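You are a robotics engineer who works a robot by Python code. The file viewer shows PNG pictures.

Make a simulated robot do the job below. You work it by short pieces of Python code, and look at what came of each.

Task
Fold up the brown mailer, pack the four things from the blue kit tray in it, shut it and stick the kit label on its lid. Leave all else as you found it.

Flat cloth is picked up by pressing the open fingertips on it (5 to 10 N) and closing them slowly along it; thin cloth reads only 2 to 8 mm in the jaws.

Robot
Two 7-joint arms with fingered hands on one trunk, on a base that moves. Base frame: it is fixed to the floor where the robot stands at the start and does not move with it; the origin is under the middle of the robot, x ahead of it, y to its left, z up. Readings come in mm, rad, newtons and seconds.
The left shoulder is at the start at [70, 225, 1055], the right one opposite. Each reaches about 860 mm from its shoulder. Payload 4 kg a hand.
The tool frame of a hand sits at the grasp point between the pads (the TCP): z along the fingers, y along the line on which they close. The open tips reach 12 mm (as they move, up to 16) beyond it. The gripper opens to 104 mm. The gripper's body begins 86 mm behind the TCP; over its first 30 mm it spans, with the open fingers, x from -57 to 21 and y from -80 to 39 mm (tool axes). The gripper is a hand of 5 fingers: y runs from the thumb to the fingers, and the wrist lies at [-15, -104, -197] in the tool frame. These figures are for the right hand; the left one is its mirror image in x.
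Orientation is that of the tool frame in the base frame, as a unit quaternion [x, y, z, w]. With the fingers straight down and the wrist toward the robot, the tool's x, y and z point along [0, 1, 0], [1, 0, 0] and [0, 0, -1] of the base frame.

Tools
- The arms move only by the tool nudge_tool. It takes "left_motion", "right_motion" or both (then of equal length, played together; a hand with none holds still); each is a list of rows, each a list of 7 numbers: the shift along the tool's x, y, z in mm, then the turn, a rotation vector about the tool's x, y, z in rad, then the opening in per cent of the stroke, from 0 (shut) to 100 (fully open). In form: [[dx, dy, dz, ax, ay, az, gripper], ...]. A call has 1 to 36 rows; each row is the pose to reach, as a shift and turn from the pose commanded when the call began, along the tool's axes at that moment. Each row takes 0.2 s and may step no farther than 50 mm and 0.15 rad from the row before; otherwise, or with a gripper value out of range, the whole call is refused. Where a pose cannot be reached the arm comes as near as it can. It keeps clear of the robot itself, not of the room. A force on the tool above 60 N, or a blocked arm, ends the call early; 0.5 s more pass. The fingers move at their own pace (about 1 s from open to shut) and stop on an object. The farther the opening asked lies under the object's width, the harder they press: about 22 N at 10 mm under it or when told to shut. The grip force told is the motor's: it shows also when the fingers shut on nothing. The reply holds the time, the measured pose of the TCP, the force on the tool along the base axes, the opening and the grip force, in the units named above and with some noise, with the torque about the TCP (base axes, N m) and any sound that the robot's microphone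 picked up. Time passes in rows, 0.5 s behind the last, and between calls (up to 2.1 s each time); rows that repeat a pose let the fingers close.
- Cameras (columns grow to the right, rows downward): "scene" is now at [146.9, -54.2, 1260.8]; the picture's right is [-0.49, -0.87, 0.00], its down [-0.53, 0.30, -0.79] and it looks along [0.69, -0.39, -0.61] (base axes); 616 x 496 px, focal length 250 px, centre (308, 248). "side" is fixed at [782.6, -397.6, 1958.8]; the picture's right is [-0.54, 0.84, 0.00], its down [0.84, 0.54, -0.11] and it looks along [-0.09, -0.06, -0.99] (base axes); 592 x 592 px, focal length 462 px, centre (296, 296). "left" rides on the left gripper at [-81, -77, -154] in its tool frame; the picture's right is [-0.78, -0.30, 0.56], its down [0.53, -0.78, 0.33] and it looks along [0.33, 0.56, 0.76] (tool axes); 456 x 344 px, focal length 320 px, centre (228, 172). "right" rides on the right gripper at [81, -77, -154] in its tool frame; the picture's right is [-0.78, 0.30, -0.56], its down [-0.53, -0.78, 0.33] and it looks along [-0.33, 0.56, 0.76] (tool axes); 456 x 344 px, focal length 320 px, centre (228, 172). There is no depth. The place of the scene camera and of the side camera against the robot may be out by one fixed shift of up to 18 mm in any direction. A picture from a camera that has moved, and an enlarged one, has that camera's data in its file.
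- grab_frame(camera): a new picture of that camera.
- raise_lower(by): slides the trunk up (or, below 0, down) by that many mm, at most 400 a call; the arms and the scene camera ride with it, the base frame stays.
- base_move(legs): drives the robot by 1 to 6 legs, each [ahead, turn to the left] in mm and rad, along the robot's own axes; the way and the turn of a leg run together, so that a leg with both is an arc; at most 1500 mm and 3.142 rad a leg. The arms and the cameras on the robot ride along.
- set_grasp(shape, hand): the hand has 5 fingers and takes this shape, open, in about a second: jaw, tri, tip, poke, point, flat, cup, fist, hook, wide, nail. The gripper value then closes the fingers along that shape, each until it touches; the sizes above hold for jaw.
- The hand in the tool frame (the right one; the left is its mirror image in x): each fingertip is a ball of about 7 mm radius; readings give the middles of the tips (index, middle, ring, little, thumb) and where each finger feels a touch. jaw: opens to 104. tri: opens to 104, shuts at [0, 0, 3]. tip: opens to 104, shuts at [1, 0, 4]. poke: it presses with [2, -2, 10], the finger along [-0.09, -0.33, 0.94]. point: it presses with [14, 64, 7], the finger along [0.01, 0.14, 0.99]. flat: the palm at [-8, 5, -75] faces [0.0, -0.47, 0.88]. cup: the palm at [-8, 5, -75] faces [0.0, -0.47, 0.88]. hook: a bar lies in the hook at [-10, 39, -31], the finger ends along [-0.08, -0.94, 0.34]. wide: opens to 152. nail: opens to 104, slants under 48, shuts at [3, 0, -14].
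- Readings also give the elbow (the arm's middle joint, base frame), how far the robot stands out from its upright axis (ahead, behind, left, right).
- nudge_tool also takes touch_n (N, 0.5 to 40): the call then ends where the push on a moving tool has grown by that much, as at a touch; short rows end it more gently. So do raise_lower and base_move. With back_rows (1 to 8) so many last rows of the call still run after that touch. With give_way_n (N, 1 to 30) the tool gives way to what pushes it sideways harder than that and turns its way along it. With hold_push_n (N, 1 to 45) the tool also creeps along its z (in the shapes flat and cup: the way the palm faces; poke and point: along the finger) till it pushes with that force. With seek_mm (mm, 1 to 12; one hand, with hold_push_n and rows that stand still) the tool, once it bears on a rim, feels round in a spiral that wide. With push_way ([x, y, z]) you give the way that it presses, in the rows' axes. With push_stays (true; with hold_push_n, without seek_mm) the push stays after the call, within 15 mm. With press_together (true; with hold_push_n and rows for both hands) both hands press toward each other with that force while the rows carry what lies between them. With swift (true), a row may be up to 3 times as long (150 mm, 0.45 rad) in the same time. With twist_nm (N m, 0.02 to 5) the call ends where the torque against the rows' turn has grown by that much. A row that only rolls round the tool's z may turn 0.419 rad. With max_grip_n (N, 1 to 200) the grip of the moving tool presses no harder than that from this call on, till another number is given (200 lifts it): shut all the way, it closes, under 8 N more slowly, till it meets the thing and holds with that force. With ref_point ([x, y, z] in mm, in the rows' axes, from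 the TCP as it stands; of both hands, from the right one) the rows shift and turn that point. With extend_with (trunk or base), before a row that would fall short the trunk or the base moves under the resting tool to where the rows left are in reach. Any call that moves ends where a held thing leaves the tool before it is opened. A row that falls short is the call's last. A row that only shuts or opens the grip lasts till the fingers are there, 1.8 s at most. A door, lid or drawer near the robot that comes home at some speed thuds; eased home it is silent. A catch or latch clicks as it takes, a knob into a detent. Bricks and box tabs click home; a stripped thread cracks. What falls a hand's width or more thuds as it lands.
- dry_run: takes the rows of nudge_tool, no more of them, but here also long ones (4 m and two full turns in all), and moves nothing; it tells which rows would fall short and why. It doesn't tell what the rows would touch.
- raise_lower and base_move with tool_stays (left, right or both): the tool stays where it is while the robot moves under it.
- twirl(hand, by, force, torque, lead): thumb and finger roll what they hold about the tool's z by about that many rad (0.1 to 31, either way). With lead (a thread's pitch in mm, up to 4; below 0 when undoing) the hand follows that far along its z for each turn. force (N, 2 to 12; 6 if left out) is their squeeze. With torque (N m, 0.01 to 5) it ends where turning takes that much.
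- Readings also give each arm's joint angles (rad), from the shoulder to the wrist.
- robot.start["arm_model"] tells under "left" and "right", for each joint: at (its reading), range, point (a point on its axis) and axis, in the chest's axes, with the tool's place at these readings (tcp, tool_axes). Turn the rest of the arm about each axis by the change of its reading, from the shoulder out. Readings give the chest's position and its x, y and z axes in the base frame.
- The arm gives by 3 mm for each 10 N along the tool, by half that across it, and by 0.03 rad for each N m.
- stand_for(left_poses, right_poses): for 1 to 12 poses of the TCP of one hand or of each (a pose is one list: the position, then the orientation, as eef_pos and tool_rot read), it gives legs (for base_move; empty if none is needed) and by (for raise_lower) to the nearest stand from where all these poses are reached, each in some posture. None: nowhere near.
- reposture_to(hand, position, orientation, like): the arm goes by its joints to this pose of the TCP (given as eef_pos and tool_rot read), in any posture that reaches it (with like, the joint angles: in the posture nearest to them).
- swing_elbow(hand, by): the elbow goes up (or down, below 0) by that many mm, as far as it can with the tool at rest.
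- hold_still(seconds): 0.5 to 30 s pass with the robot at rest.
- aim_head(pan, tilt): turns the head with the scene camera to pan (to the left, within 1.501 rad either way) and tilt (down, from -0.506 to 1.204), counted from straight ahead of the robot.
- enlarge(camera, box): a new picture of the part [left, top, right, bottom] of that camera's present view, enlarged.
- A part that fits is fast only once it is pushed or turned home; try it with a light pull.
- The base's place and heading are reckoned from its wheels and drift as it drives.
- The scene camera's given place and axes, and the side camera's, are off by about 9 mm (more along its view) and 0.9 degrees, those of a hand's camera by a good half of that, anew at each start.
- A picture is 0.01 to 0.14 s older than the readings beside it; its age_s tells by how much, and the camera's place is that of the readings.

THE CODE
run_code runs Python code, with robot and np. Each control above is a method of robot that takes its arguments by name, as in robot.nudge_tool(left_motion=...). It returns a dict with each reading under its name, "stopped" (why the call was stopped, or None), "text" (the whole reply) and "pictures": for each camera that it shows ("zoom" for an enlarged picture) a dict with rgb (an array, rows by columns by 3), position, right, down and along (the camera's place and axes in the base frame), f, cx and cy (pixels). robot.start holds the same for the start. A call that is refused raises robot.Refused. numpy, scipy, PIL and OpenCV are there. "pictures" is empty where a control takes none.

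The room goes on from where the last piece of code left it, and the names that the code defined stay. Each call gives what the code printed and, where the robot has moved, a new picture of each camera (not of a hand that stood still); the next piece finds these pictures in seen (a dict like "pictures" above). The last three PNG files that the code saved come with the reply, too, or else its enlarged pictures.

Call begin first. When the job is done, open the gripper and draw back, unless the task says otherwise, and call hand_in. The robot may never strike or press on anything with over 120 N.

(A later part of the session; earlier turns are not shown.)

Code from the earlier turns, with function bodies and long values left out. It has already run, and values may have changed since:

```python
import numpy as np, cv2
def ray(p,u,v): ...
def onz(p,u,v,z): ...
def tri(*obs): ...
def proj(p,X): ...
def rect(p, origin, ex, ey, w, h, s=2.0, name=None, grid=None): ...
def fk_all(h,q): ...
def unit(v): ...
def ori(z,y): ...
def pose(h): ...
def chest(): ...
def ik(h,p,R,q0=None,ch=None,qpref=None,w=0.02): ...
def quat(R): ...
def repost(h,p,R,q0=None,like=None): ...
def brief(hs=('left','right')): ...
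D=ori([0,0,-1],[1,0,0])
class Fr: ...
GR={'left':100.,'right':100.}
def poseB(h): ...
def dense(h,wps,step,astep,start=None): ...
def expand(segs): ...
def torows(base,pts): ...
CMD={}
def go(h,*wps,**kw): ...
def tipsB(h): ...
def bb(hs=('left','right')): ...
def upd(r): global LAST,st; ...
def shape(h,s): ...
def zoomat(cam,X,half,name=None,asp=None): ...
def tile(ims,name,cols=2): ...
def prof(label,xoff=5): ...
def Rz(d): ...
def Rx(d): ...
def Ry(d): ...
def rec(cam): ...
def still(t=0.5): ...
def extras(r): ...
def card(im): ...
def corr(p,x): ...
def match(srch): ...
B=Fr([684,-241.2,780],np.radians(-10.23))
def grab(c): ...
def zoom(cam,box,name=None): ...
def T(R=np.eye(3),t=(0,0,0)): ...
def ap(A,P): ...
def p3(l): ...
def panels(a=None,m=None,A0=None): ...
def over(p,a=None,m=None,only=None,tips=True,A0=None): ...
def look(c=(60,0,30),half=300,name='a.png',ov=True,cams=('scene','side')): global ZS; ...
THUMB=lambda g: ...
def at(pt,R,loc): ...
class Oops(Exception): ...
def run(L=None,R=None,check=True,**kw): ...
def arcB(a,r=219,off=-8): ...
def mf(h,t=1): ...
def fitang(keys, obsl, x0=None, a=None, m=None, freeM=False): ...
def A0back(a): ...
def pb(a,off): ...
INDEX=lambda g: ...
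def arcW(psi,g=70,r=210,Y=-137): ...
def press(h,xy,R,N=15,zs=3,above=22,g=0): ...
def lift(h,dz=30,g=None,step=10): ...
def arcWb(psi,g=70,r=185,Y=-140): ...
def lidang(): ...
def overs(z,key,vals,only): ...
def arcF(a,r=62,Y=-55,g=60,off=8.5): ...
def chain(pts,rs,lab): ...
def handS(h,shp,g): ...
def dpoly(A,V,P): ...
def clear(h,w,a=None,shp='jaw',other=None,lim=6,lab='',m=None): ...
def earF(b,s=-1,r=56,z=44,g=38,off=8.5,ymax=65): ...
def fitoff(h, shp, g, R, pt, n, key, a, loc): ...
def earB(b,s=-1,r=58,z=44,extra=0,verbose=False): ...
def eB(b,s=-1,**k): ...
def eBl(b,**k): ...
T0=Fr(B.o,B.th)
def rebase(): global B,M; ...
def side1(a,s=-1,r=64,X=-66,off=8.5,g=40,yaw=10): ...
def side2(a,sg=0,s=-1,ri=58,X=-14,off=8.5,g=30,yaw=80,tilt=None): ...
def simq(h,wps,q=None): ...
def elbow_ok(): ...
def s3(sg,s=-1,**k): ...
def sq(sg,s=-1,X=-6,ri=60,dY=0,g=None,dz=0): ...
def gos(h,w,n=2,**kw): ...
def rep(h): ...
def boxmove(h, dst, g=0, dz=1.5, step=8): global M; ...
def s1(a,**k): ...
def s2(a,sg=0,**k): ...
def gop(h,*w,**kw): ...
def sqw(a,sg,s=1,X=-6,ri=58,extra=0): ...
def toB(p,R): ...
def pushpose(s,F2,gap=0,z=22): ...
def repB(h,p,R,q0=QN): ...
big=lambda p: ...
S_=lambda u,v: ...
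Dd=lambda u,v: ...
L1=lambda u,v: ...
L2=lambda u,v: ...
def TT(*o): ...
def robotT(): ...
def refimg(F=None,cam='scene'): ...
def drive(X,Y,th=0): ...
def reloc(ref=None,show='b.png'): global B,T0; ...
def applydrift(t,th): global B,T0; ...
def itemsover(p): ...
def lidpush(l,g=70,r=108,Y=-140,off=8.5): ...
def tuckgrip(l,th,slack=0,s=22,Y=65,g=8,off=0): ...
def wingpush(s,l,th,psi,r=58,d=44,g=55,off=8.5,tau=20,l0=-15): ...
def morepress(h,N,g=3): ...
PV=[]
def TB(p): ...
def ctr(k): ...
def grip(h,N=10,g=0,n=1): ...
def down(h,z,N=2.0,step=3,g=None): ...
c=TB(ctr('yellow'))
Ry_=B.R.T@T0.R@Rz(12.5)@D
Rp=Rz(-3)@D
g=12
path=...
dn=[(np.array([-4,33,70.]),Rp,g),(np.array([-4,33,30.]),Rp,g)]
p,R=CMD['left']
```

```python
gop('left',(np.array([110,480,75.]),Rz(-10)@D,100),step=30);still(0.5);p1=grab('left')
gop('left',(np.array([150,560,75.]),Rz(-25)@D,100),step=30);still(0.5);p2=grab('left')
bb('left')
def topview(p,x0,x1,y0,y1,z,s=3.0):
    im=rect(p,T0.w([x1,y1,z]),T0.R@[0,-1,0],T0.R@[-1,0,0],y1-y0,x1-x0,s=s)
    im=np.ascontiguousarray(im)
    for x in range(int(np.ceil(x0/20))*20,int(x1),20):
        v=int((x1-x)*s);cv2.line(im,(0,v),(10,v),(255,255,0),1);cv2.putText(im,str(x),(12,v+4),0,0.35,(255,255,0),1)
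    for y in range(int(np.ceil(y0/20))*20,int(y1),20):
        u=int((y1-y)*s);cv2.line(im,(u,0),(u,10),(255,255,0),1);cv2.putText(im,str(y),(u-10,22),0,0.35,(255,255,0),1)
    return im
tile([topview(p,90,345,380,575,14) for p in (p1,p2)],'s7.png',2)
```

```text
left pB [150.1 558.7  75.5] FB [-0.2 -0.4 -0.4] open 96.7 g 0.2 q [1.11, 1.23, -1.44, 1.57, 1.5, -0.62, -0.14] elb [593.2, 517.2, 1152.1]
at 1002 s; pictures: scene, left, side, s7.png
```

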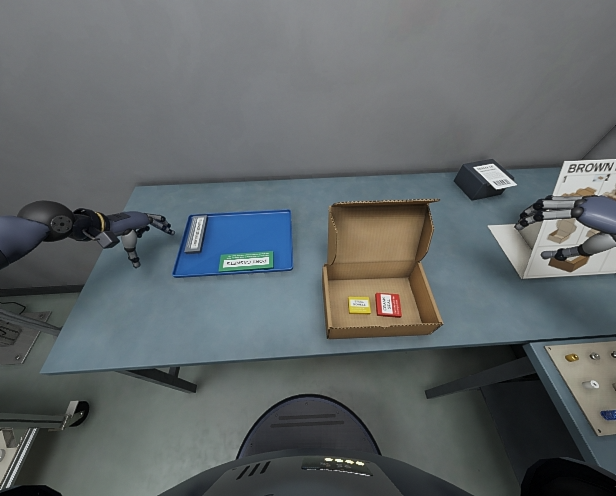

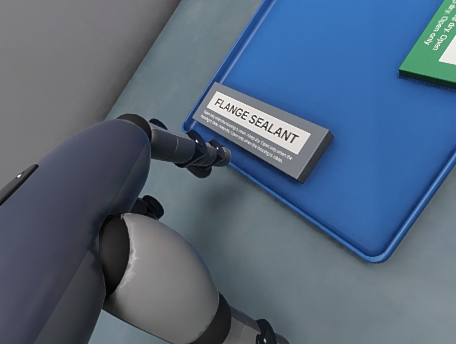

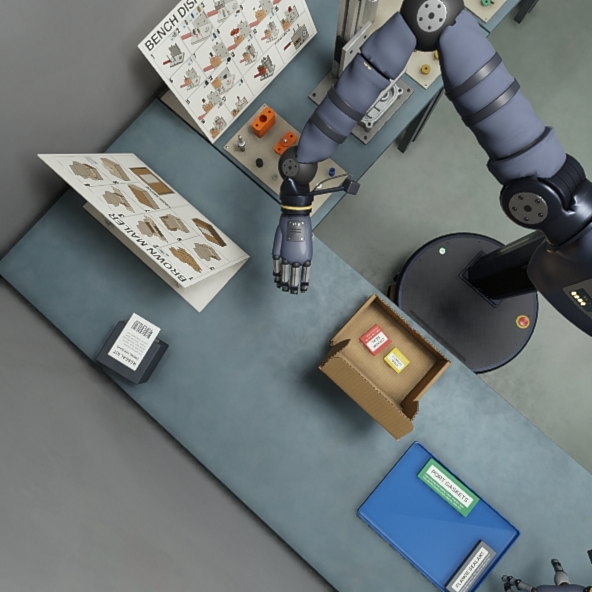

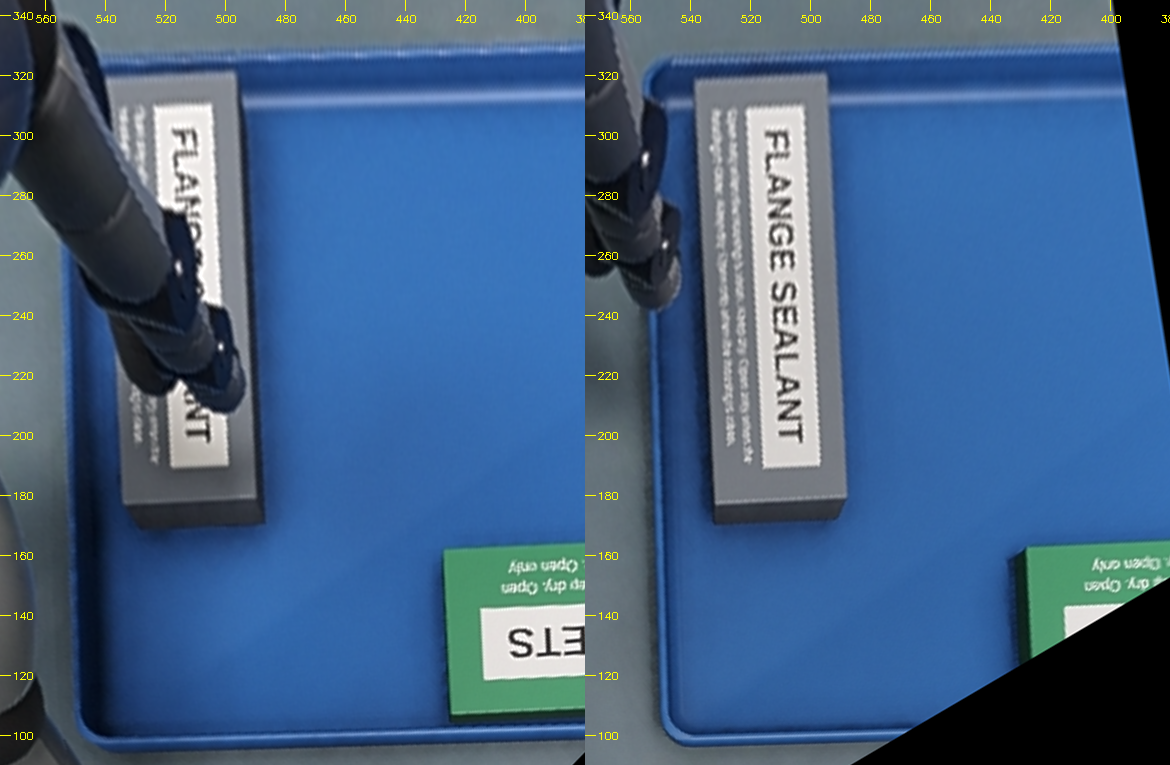

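```python
def thumbT(x,y,z,R,g=100):
    th=np.array([0,-59.3,1.8]) if g==100 else THUMB(g)
    p,Rb=toB(at([x,y,z],R,th),R);return (p,Rb,g)
Rt=Rz(-45)@Ry(-3)@D
gop('left',thumbT(133,444,70,Rt),thumbT(133,444,28,Rt),step=25);still(0.5);print(T0.l(B.w(tipsB('left'))))
down('left',5,step=2.5)
zt=T0.l(B.w(tipsB('left')))[4][2];print('thumb z',zt)
z0=zt+1.0
go('left',thumbT(133,444,z0,Rt),thumbT(135,434,z0,Rt),step=3);rep('left')
go('left',thumbT(152,420,z0,Rt),step=3,cmd=True);rep('left')
p=grab('left');tile([cv2.resize(itemsover(p),None,fx=1.4,fy=1.4,interpolation=cv2.INTER_CUBIC),itemsover(zoomat('side',(180,360,10),170))],'s8.png',2)
```

```text
[[208.1 357.2  33.7]
 [221.9 366.9  32.4]
 [185.9 427.6  88.4]
 [191.3 435.7  95.5]
 [132.2 446.   29.3]]
  >> stopped in row 10 (left hand): the force on the tool changed by as much as was asked; the commanded pose now lies on the row's line, as far along as the tool got
[175.8 379.9  16.6] F [ 0.5 -0.8  1.2] T [0.06, 0.06, -0.02] 96.7 0.2 [None, None, None, None, [0.4, -60.1, 7.7]]
thumb z 12.80120729899852
[173.4 369.4  17.8] F [-0.2 -0.   0.2] T [-0.01, -0.06, 0.04] 96.4 0.0 None
[190.8 354.9  17.9] F [-0.8  0.7  0. ] T [0.04, -0.02, -0.03] 96.5 0.0 None
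at 1014 s; pictures: scene, left, side, s8.png
```

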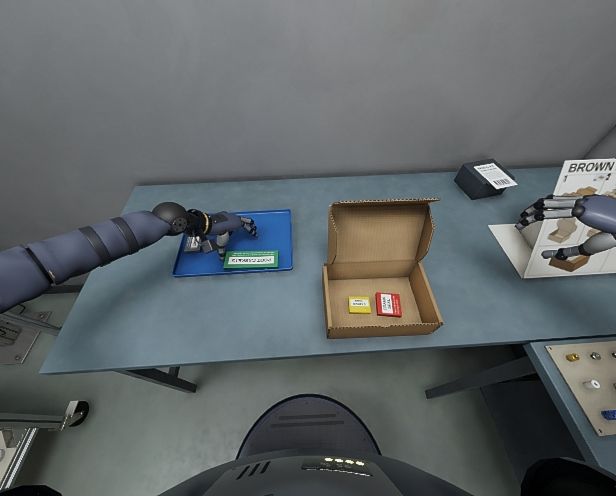

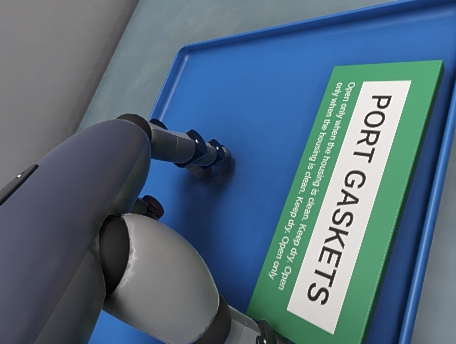

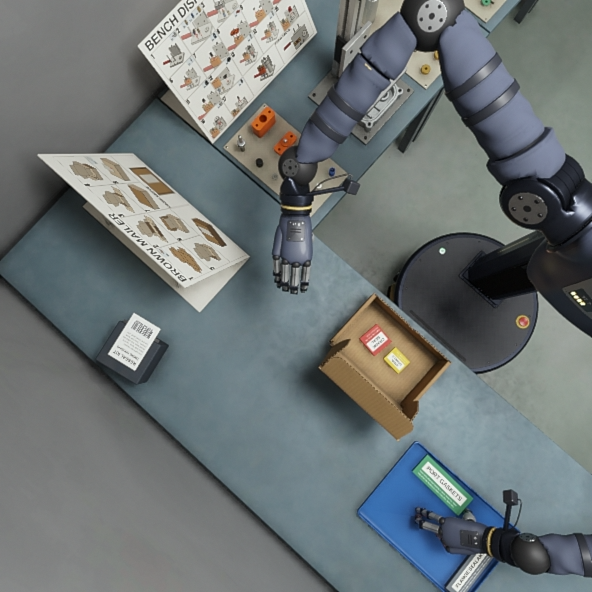

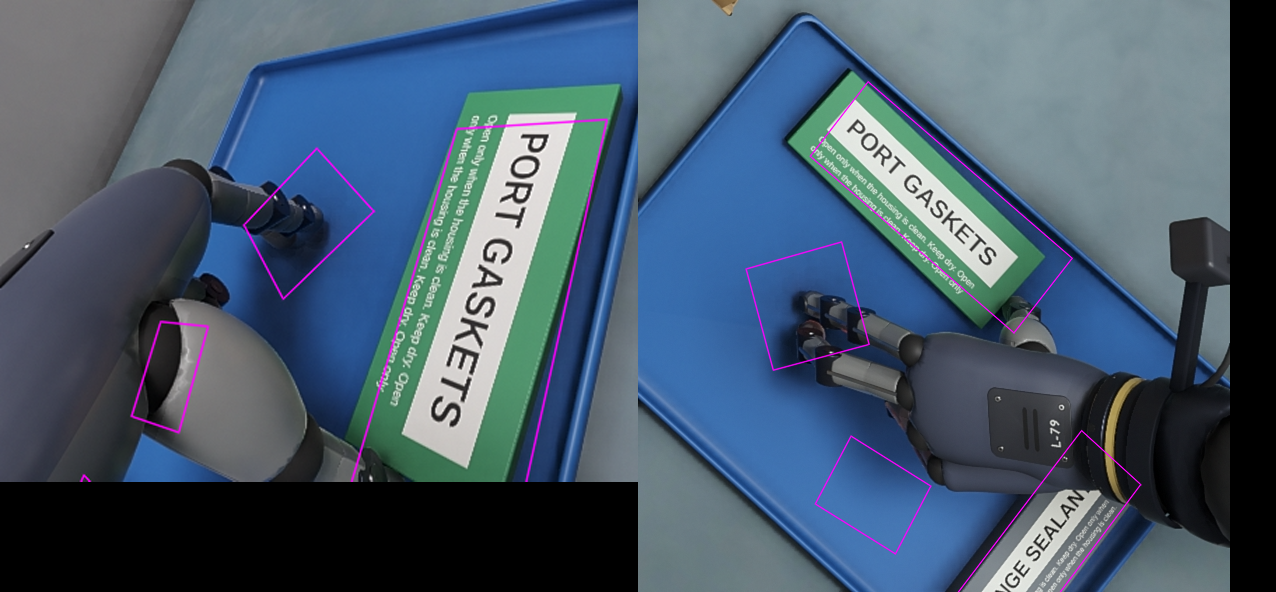

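```python
go('left',thumbT(169,403,z0,Rt),step=3,cmd=True);rep('left')
go('left',thumbT(169,410,z0,Rt),thumbT(169,412,60,Rt),step=10,cmd=True)
gop('left',(np.array([95,340,85.]),Rz(-5)@D,100),step=25);still(0.5);p1=grab('left')
tile([topview(p1,85,225,215,455,14,s=4)],'s9.png',1)
```

```text
[208.4 338.8  17.4] F [-0.4  1.5  0. ] T [0.02, 0.03, -0.04] 96.5 0.1 None
at 1023 s; pictures: scene, left, side, s9.png
```

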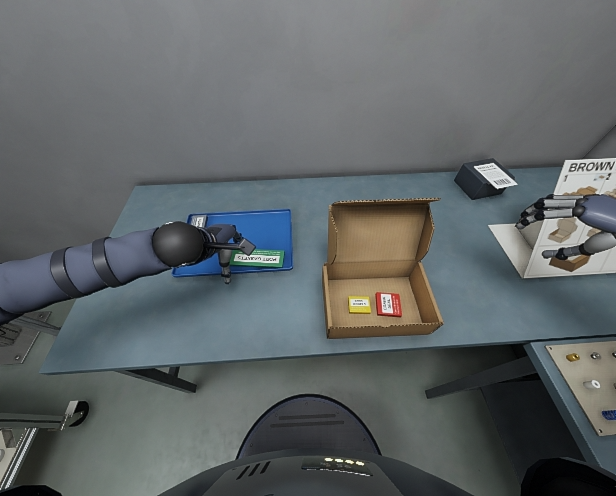

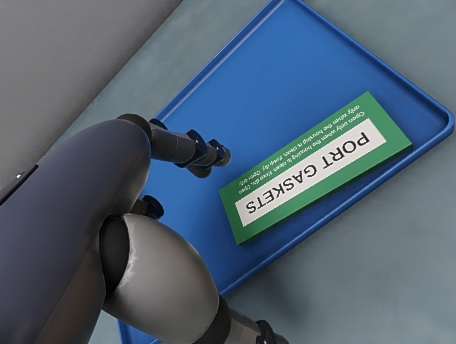

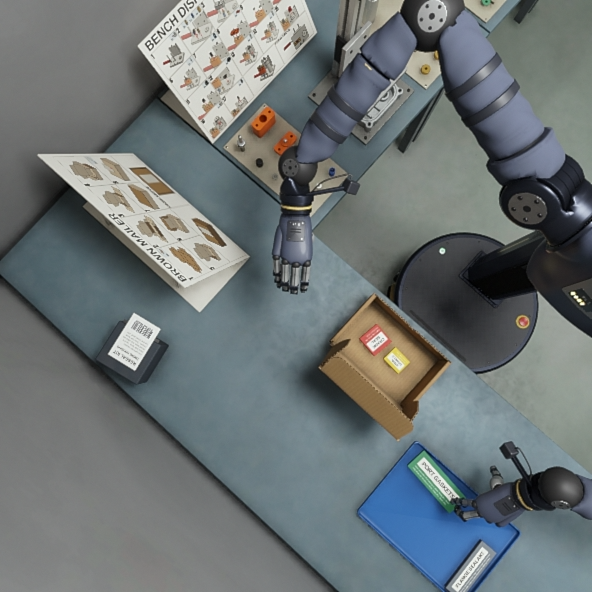

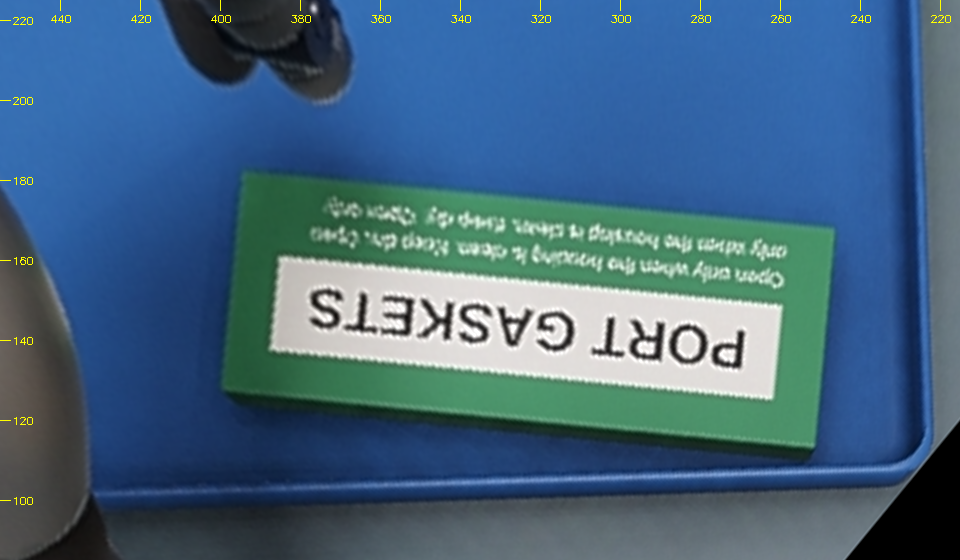

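```python
Rg=Rz(-5.6)@D
def PT(x,y,z,R,g): p,Rb=toB([x,y,z],R);return (p,Rb,g)
gop('left',PT(163,370,50,Rg,78),PT(163,370,32,Rg,78),step=20);still(0.6);print(T0.l(B.w(tipsB('left'))))
down('left',8,step=2.5)
p,R=poseB('left');print(T0.l(B.w(tipsB('left'))))
if p[2]<17.5:
    go('left',(p+[0,0,0.5],R,GR['left']))
    grip('left',6,g=30);rep('left')
    p,R=CMD['left']
    go('left',(p+[25,8,0.3],R,30),step=5,cmd=True);rep('left')
    grip('left',10,g=78)
    go('left',(CMD['left'][0]+[0,0,45],R,78),step=12);still(0.5)
p1=grab('left')
tile([topview(p1,85,255,215,455,14,s=3.5)],'s10.png',1)
```

```text
[[211.2 354.3  28.2]
 [210.4 371.6  27.9]
 [158.9 393.3  87.5]
 [159.6 405.5  94.1]
 [114.6 373.1  29.6]]
  >> stopped in row 9 (left hand): the force on the tool changed by as much as was asked; the commanded pose now lies on the row's line, as far along as the tool got
[162.1 345.8  15.5] F [ 1.3 -0.2  1.5] T [0.0, -0.01, -0.04] 83.5 0.1 [None, [12.5, 49.0, 12.0], None, None, None]
[[210.7 354.8  11.3]
 [211.4 371.9  11.1]
 [158.4 393.7  70.6]
 [159.1 405.9  77.2]
 [114.2 373.6  12.7]]
[162.3 345.   17.5] F [0.4 0.6 0.2] T [0.01, -0.01, 0.03] 50.1 6.3 [[-8.4, 23.7, 4.5], [9.3, 26.0, 4.2], None, None, [-0.9, -32.0, 4.3]]
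[162.3 345.   17.5] F [0.4 0.6 0.2] T [0.01, -0.01, 0.03] 50.1 6.3 [[-8.4, 23.7, 4.5], [9.3, 26.0, 4.2], None, None, [-0.9, -32.0, 4.3]]
[187.6 353.4  17.4] F [-0.2  0.3  0.5] T [0.01, -0.02, -0.03] 50.1 5.8 [[-7.7, 23.3, 4.1], [9.5, 24.8, 3.7], None, None, [-1.0, -30.9, 4.2]]
[187.7 353.4  17.2] F [-0.7  0.5  0.2] T [0.02, 0.0, 0.01] 80.9 0.1 None
at 1036 s; pictures: scene, left, side, s10.png
```

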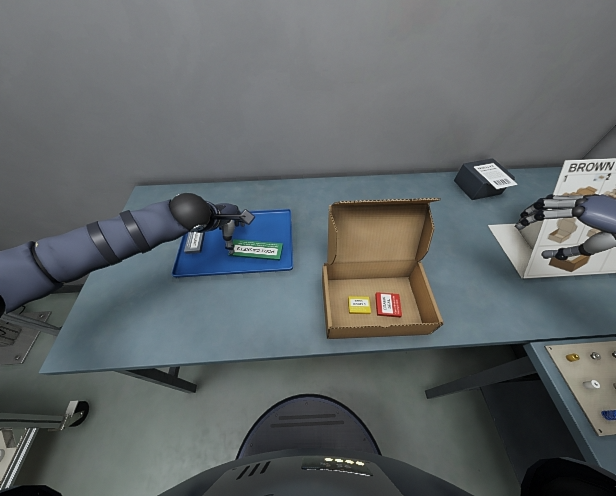

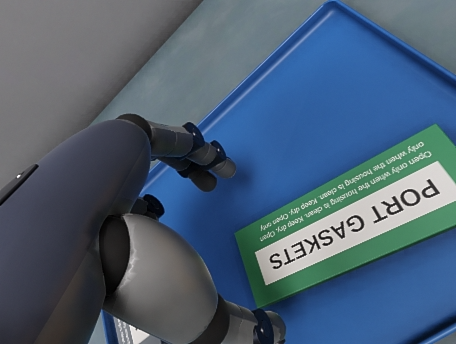

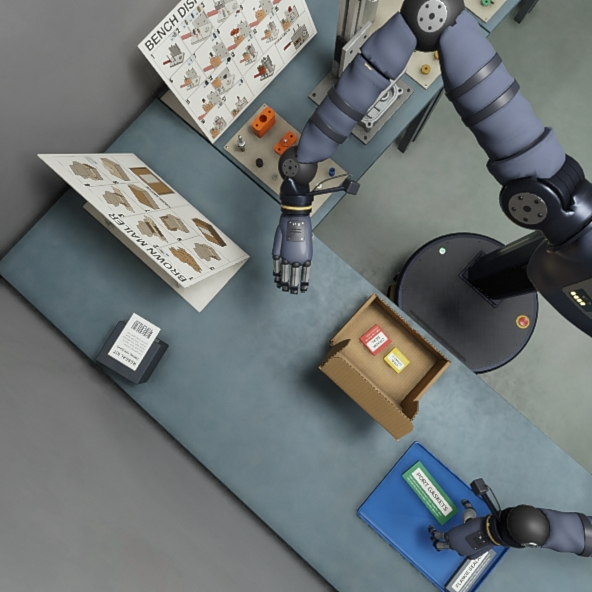

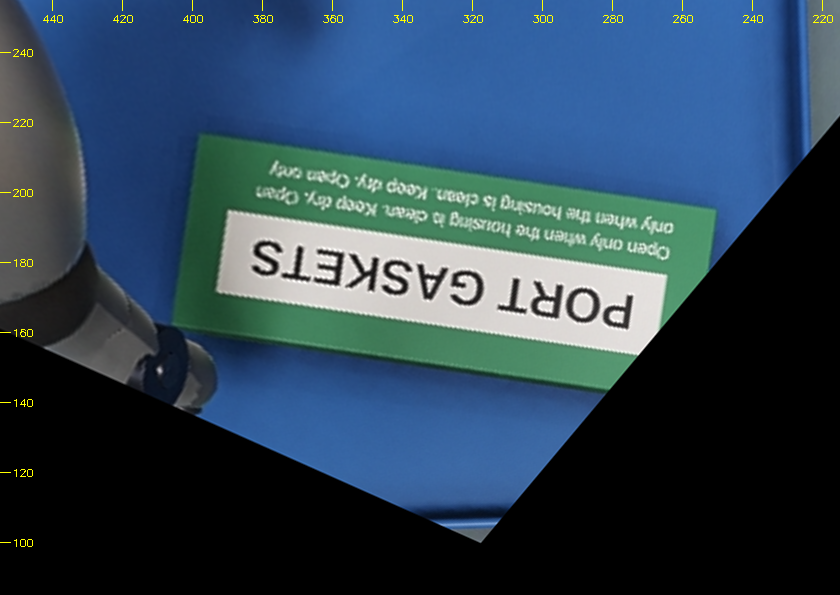

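```python
Rg=Rz(-8.3)@D
gop('left',PT(180,328,55,Rg,76),PT(180,328,32,Rg,76),step=20);still(0.4)
down('left',8,step=2.5)
p,R=poseB('left');assert p[2]<17.5
go('left',(p+[0,0,0.2],R,GR['left']))
grip('left',11,g=25);still(0.5);rep('left')
go('left',(poseB('left')[0]+[0,0,35],R,25),step=6);print(mf('left',0.7));rep('left')
```

```text
Traceback (most recent call last):
  File "code144", line 2, in <module>
    gop('left',PT(180,328,55,Rg,76),PT(180,328,32,Rg,76),step=20);still(0.4)
                                                                  ~~~~~^^^^^
  File "code14", line 11, in still
    def still(t=0.5): return upd(robot.hold_still(seconds=t))
                                 ~~~~~~~~~~~~~~~~^^^^^^^^^^^
Refused: 0.4 is not a number from 0.5 to 30
at 1038 s; pictures: scene, left, side
```

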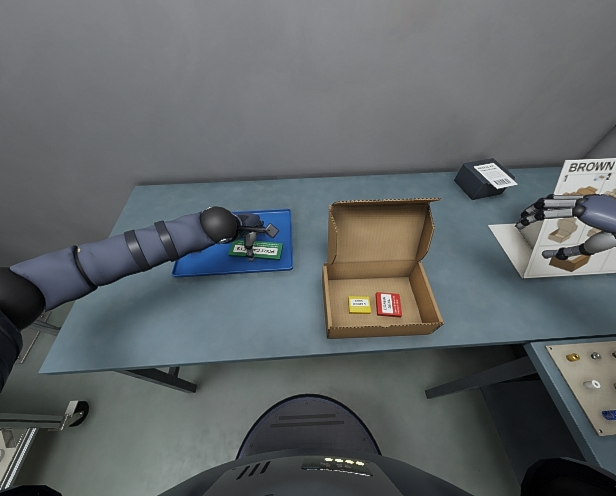

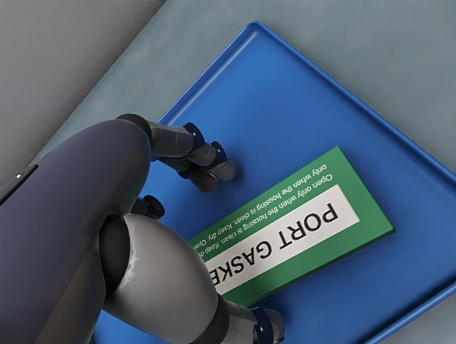

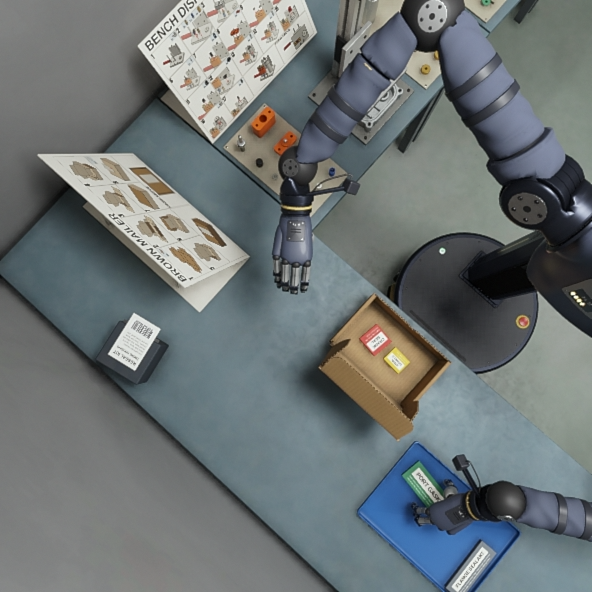

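```python
down('left',8,step=2.5)
p,R=poseB('left');assert p[2]<17.5
go('left',(p+[0,0,0.2],R,GR['left']))
grip('left',11,g=25);still(0.5);rep('left')
go('left',(poseB('left')[0]+[0,0,35],R,25),step=6);print(mf('left',0.7));rep('left')
```

```text
>> stopped in row 9 (left hand): the force on the tool changed by as much as was asked; the commanded pose now lies on the row's line, as far along as the tool got
[179.1 305.   16.2] F [-0.1 -0.2  1.2] T [0.02, -0.04, -0.03] 78.9 0.0 [None, [13.6, 47.2, 11.7], None, None, None]
[178.6 303.8  16.5] F [-0.2  0.4 -0.6] T [-0.04, -0.02, 0.0] 51.4 11.2 [[-7.6, 27.0, 4.8], [8.8, 27.4, 4.6], None, None, [-0.2, -29.5, 3.5]]
[178.8 303.8  16.5] F [0.3 0.7 0.1] T [-0.02, -0.01, 0.0] 49.9 10.8 [[-9.4, 25.9, 3.7], [8.6, 26.9, 3.3], None, None, [0.1, -29.3, 3.3]]
[-0.4  0.  -0.4]
[177.9 304.3  51.3] F [-0.  -0.5 -0.2] T [-0.02, -0.0, 0.01] 49.3 11.2 [[-9.3, 26.5, 3.8], [8.3, 27.8, 3.6], None, None, [-0.5, -29.2, 2.9]]
at 1044 s; pictures: scene, left, side
```

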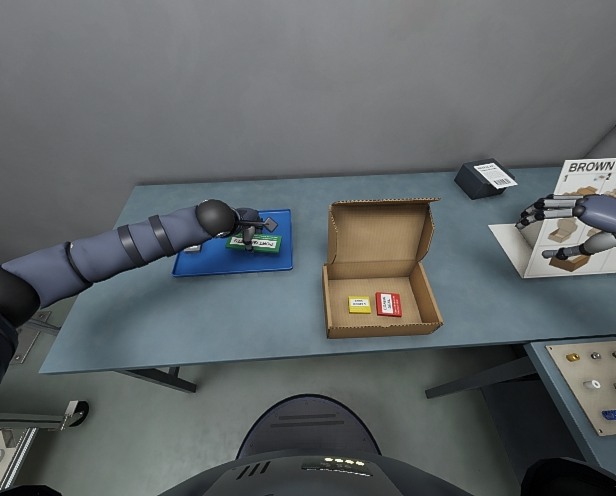

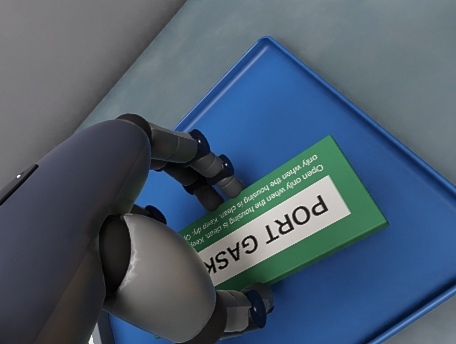

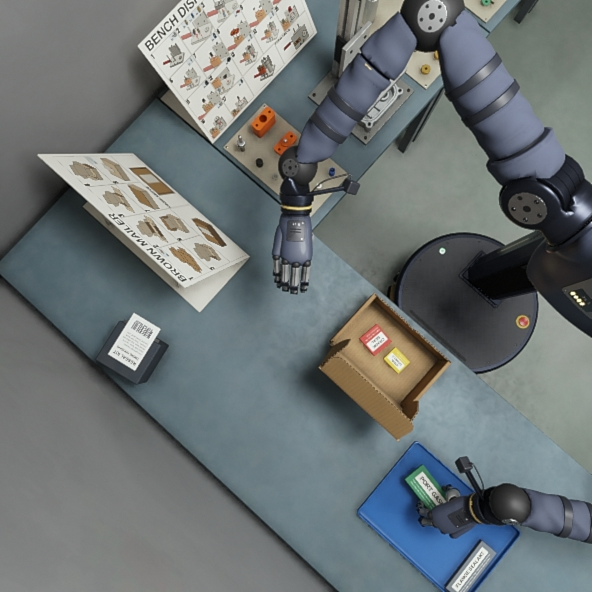

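```python
Rp=Rz(0)@D;g=25
path=[(np.array([110,300,120.]),Rz(-8)@D,g),(np.array([-40,240,135.]),Rz(-8)@D,g),(np.array([-45,90,135.]),Rz(-4)@D,g),(np.array([-28,5,125.]),Rp,g),(np.array([-4,1,100.]),Rp,g)]
dn=[(np.array([-4,1,70.]),Rp,g),(np.array([-4,1,42.]),Rp,g)]
go('left',*path,*dn,dry=True)
go('left',*path,step=22);rep('left')
look(c=(0,0,60),half=200,name='s11.png',ov=False,cams=('side',))
go('left',*dn,step=10,cmd=True);rep('left')
down('left',20,N=1.8,step=2.5);print(mf('left',0.5))
```

```text
dry: every row is in reach
[-6.2  1.4 99.2] F [ 0.2 -0.1 -0.5] T [0.02, 0.0, -0.03] 49.2 10.9 [[-9.0, 26.2, 4.6], [8.2, 26.7, 3.2], None, None, [0.5, -28.7, 3.1]]
[-4.1  0.4 41.6] F [0.  0.  0.3] T [-0.02, -0.01, 0.0] 49.2 11.3 [[-8.9, 26.4, 4.3], [8.1, 27.4, 4.3], None, None, [0.1, -29.1, 2.6]]
  >> stopped in row 8 (left hand): the force on the tool changed by as much as was asked; the commanded pose now lies on the row's line, as far along as the tool got
[-5.2  1.7 28.5] F [0.3 0.9 0.9] T [-0.02, 0.06, -0.01] 49.0 11.1 [[-9.3, 25.6, 4.7], [9.4, 26.3, 3.5], None, None, [0.6, -29.5, 3.3]]
[0.1 0.  1.3]
at 1054 s; pictures: scene, left, side, s11.png
```

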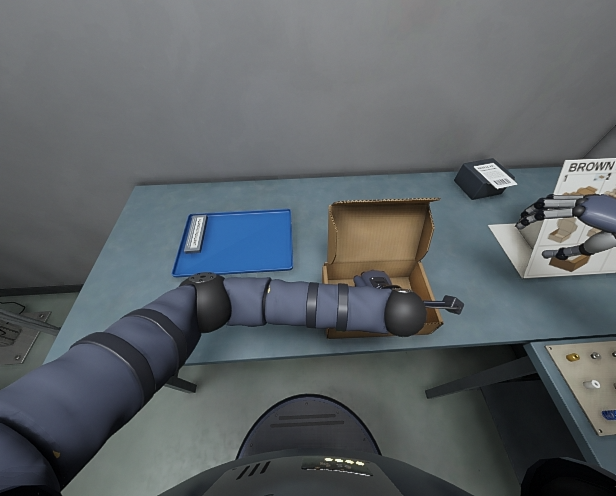

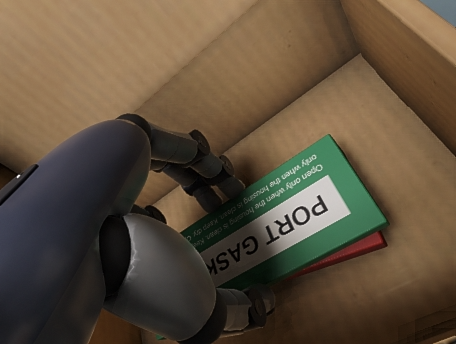

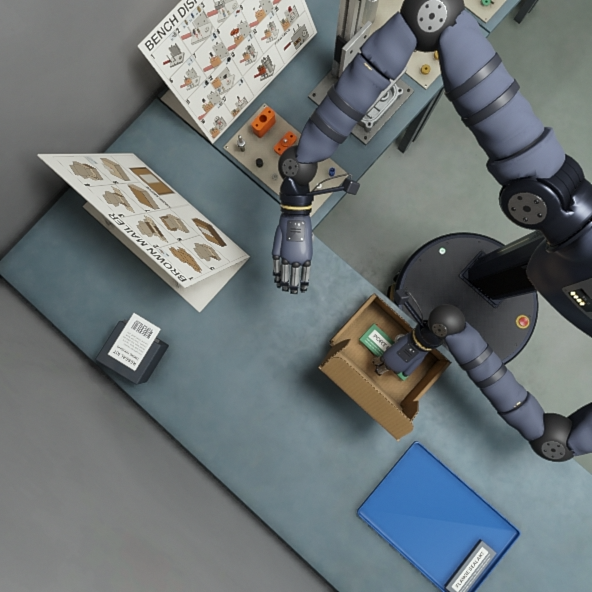

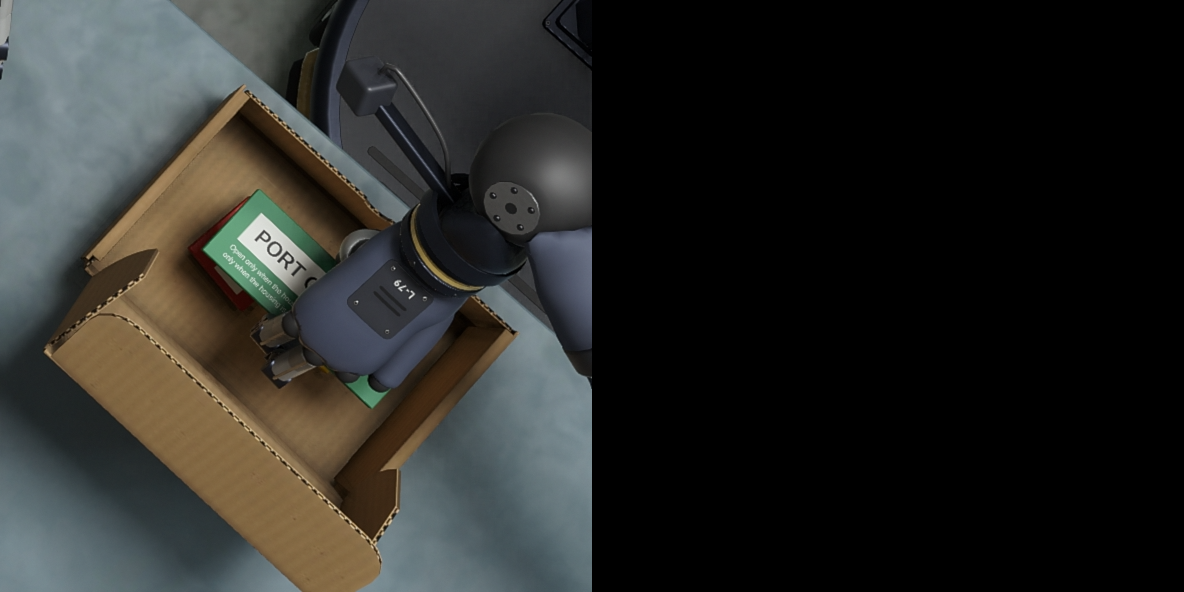

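```python
p,R=poseB('left')
go('left',(p+[0,0,-0.7],R,g));p,R=CMD['left']
grip('left',10,g=62)
go('left',(p+[0,0,30],R,62),(p+[0,0,80],R,62),step=12);rep('left')
go('left',(np.array([-45,90,135.]),Rz(-15)@D,62),(np.array([-20,215,130.]),Rz(-15)@D,100),(np.array([120,400,100.]),Rz(-35)@D,100),thumbT(160,534,70,Rt),thumbT(160,534,30,Rt),step=30);still(0.5)
print(T0.l(B.w(tipsB('left'))))
down('left',5,step=2.5)
zt=T0.l(B.w(tipsB('left')))[4];print('thumb',zt)
z0=zt[2]+1.0
tile([zoomat('side',TB([200,510,10]),110)['rgb'],zoomat('scene',(0,0,30),170)['rgb']],'s12.png',2)
```

```text
[-3.8  3.  27.2] F [ 0.3 -0.5 -0.3] T [-0.01, 0.01, -0.01] 65.0 0.2 None
[ -5.    0.2 106.6] F [-1.1 -0.1  1. ] T [-0.02, -0.02, 0.01] 65.2 0.1 None
[[238.  444.   38.2]
 [251.8 455.9  36.6]
 [214.  514.9  93.6]
 [221.7 525.8  99.7]
 [161.1 533.8  32.2]]
  >> stopped in row 11 (left hand): the force on the tool changed by as much as was asked; the commanded pose now lies on the row's line, as far along as the tool got
[202.7 467.5  15.6] F [0.5 0.2 1.5] T [0.05, -0.0, -0.03] 98.7 0.0 [None, None, None, None, [-0.6, -60.7, 7.9]]
thumb [160.7 533.7  11.8]
at 1066 s; pictures: scene, left, side, s12.png
```

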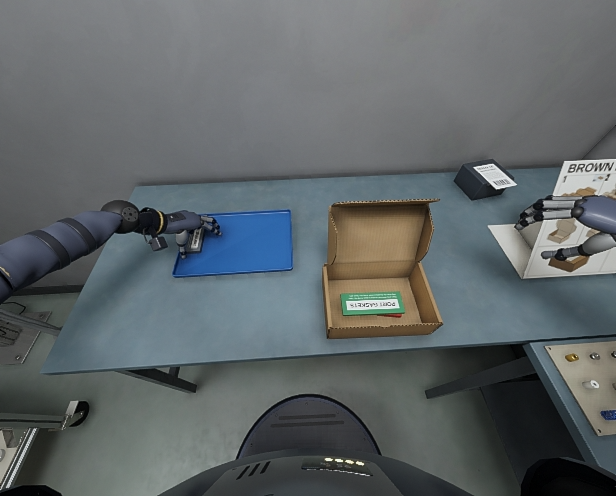

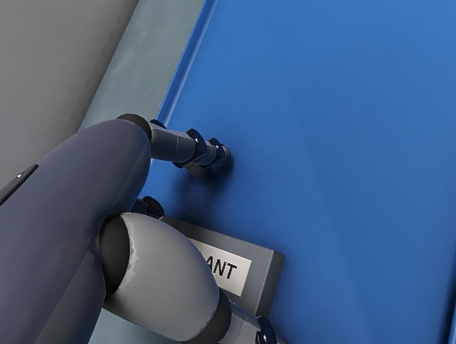

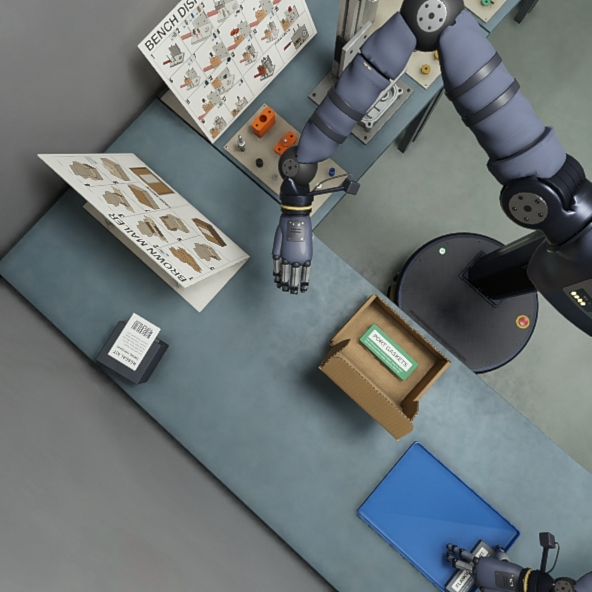

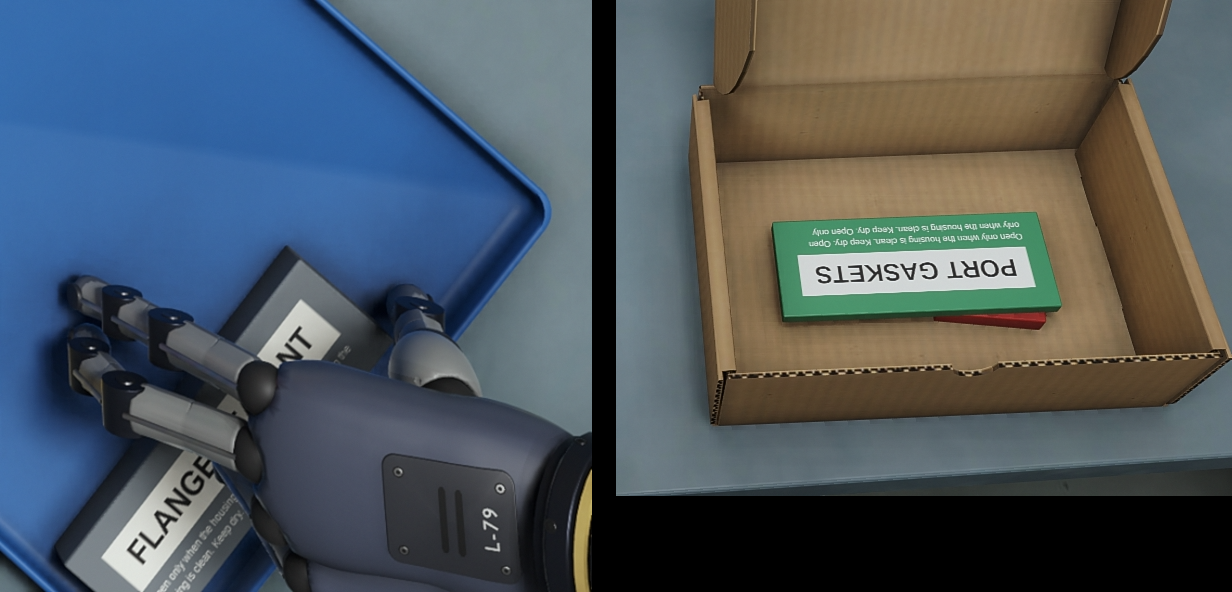

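```python
go('left',thumbT(164,539,z0,Rt),step=3);rep('left');print(T0.l(B.w(tipsB('left')))[4])
go('left',thumbT(182,539,z0,Rt),step=3,cmd=True);rep('left');print(T0.l(B.w(tipsB('left')))[4])
go('left',thumbT(196,530,z0,Rt),step=3,cmd=True);rep('left')
tile([zoomat('side',TB([220,500,10]),110)['rgb']],'s13.png',1)
```

```text
[204.6 475.9  17.2] F [-0.2  0.3  0.6] T [0.02, -0.03, 0.0] 101.0 0.1 None
[163.4 540.2  11.6]
[223.7 474.4  16.7] F [ 0.1 -0.7 -0.5] T [0.02, 0.02, 0.0] 102.9 0.0 None
[182.5 539.8  12.7]
[235.2 466.3  15.8] F [-0.4  0.  -0.3] T [0.0, 0.03, 0.01] 102.9 0.0 None
at 1071 s; pictures: scene, left, side, s13.png
```

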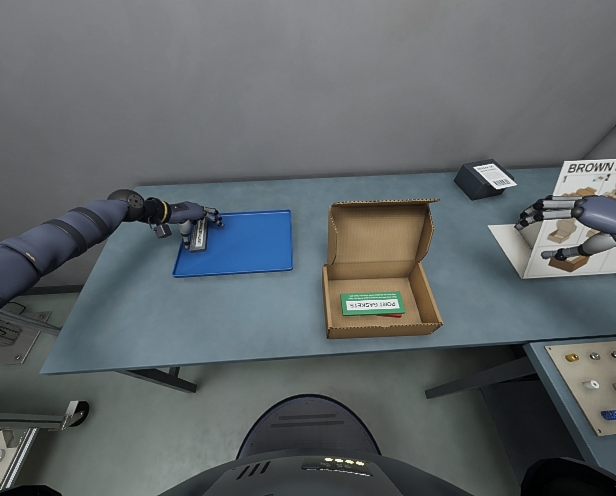

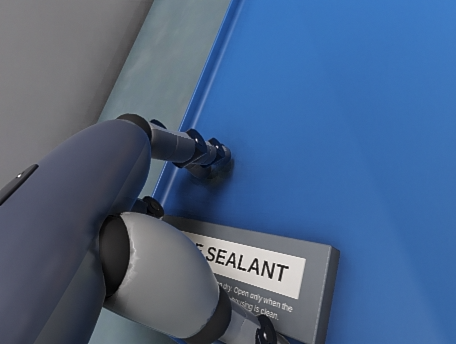

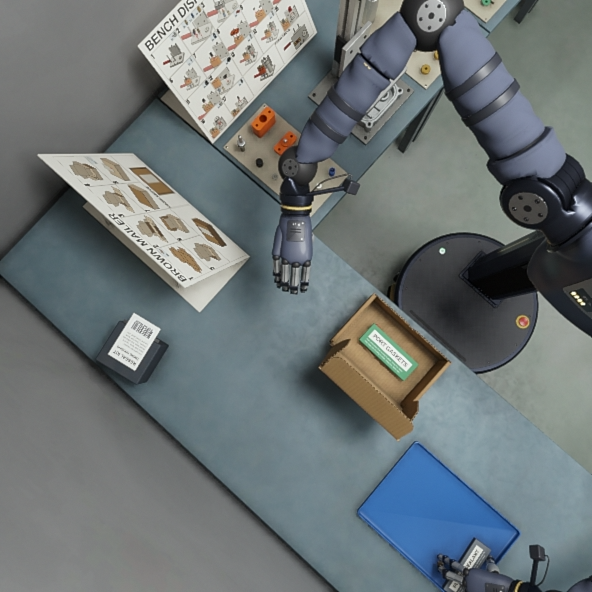

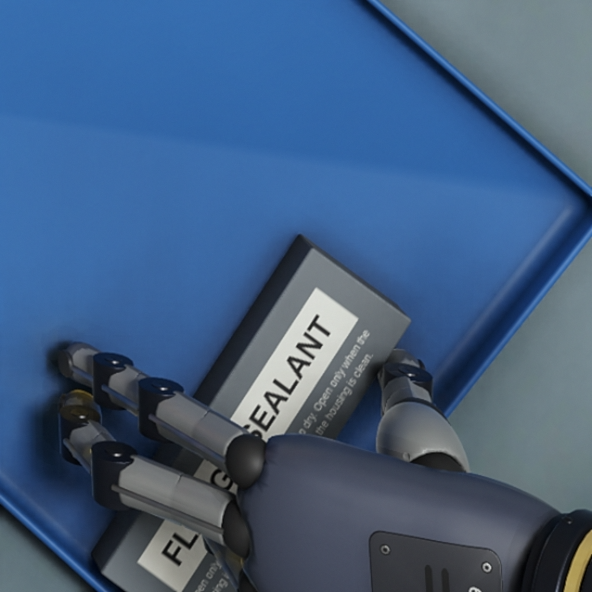

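```python
for xy in((200,505),(206,480),(214,458)):
    go('left',thumbT(*xy,z0+0.5,Rt),step=4,cmd=True);rep('left')
go('left',thumbT(209,464,z0+0.5,Rt),thumbT(205,468,60,Rt),step=10,cmd=True)
gop('left',PT(195,520,90,Rz(-35)@D,100),step=25);still(0.5);p1=grab('left')
tile([topview(p1,150,345,380,575,15,s=4)],'s14.png',1)
```

```text
[239.8 439.9  17.6] F [-1.4  0.1 -0.2] T [-0.02, -0.01, 0.01] 102.9 0.2 None
[246.5 415.9  18.4] F [-0.   0.6  0.8] T [-0.01, -0.01, 0.01] 102.9 0.0 None
[254.  394.1  18.8] F [-0.9  0.3 -0.2] T [0.0, 0.0, 0.0] 102.9 0.1 None
at 1079 s; pictures: scene, left, side, s14.png
```

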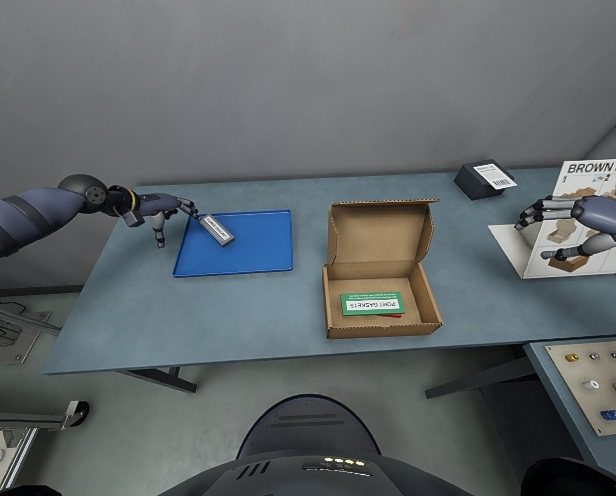

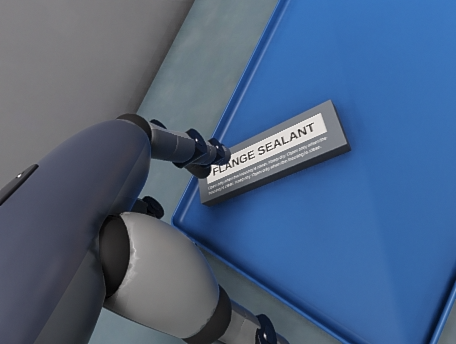

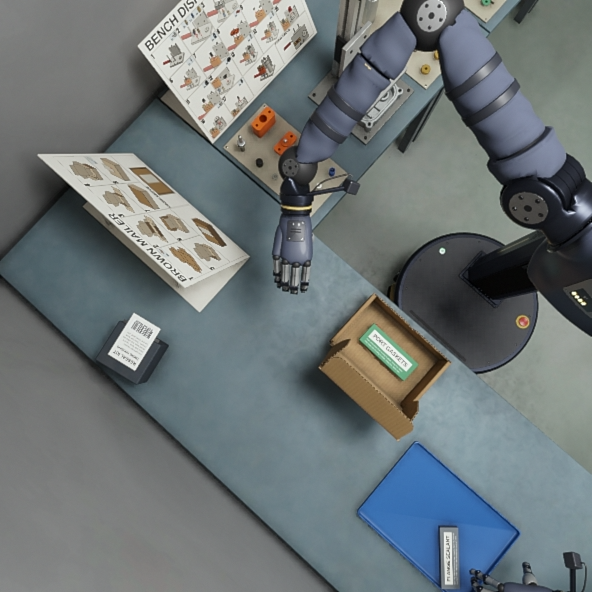

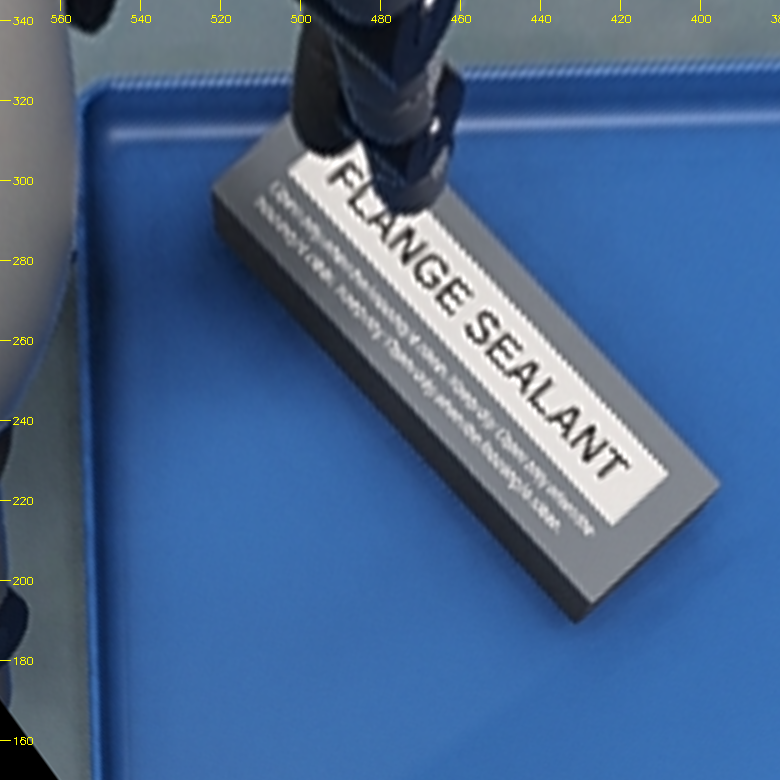

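```python
Rg=Rz(-47.6)@D
gop('left',PT(262,457.5,60,Rg,66),PT(262,457.5,32,Rg,66),step=20);still(0.5);print(T0.l(B.w(tipsB('left'))))
down('left',8,step=2.5)
p,R=poseB('left');assert p[2]<18
go('left',(p+[0,0,0.2],R,GR['left']))
grip('left',11,g=15);still(0.5);rep('left')
p=poseB('left')[0]
go('left',(p+[-4,0,3],R,15),(p+[-8,0,35],R,15),step=5);print(mf('left',0.7));rep('left')
```

```text
[[283.4 420.4  27.8]
 [295.9 433.4  27.7]
 [275.1 478.2  87.4]
 [283.3 486.5  95.1]
 [234.5 487.3  29.4]]
  >> stopped in row 9 (left hand): the force on the tool changed by as much as was asked; the commanded pose now lies on the row's line, as far along as the tool got
[260.9 434.1  15.3] F [1.  0.1 0.2] T [0.01, 0.01, 0.0] 69.3 0.0 [None, [14.0, 40.8, 12.1], None, None, None]
[260.5 434.5  15.3] F [ 0.6  0.8 -0.7] T [-0.01, -0.0, 0.02] 40.4 11.1 [[-8.3, 20.4, 4.0], [9.3, 19.2, 3.6], None, None, [-0.7, -24.0, 3.6]]
[260.5 434.   16.1] F [ 0.4 -0.2  0.7] T [-0.01, 0.03, -0.01] 38.4 11.2 [[-8.8, 20.3, 5.3], [8.0, 18.1, 4.0], None, None, [-0.2, -24.0, 3.0]]
[ 0.1 -0.1 -0.6]
[252.  435.2  50.8] F [ 0.5 -0.2 -1.4] T [0.03, 0.04, 0.01] 38.3 11.2 [[-8.7, 19.9, 4.3], [7.8, 19.6, 4.7], None, None, [-0.4, -23.8, 2.8]]
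at 1089 s; pictures: scene, left, side
```

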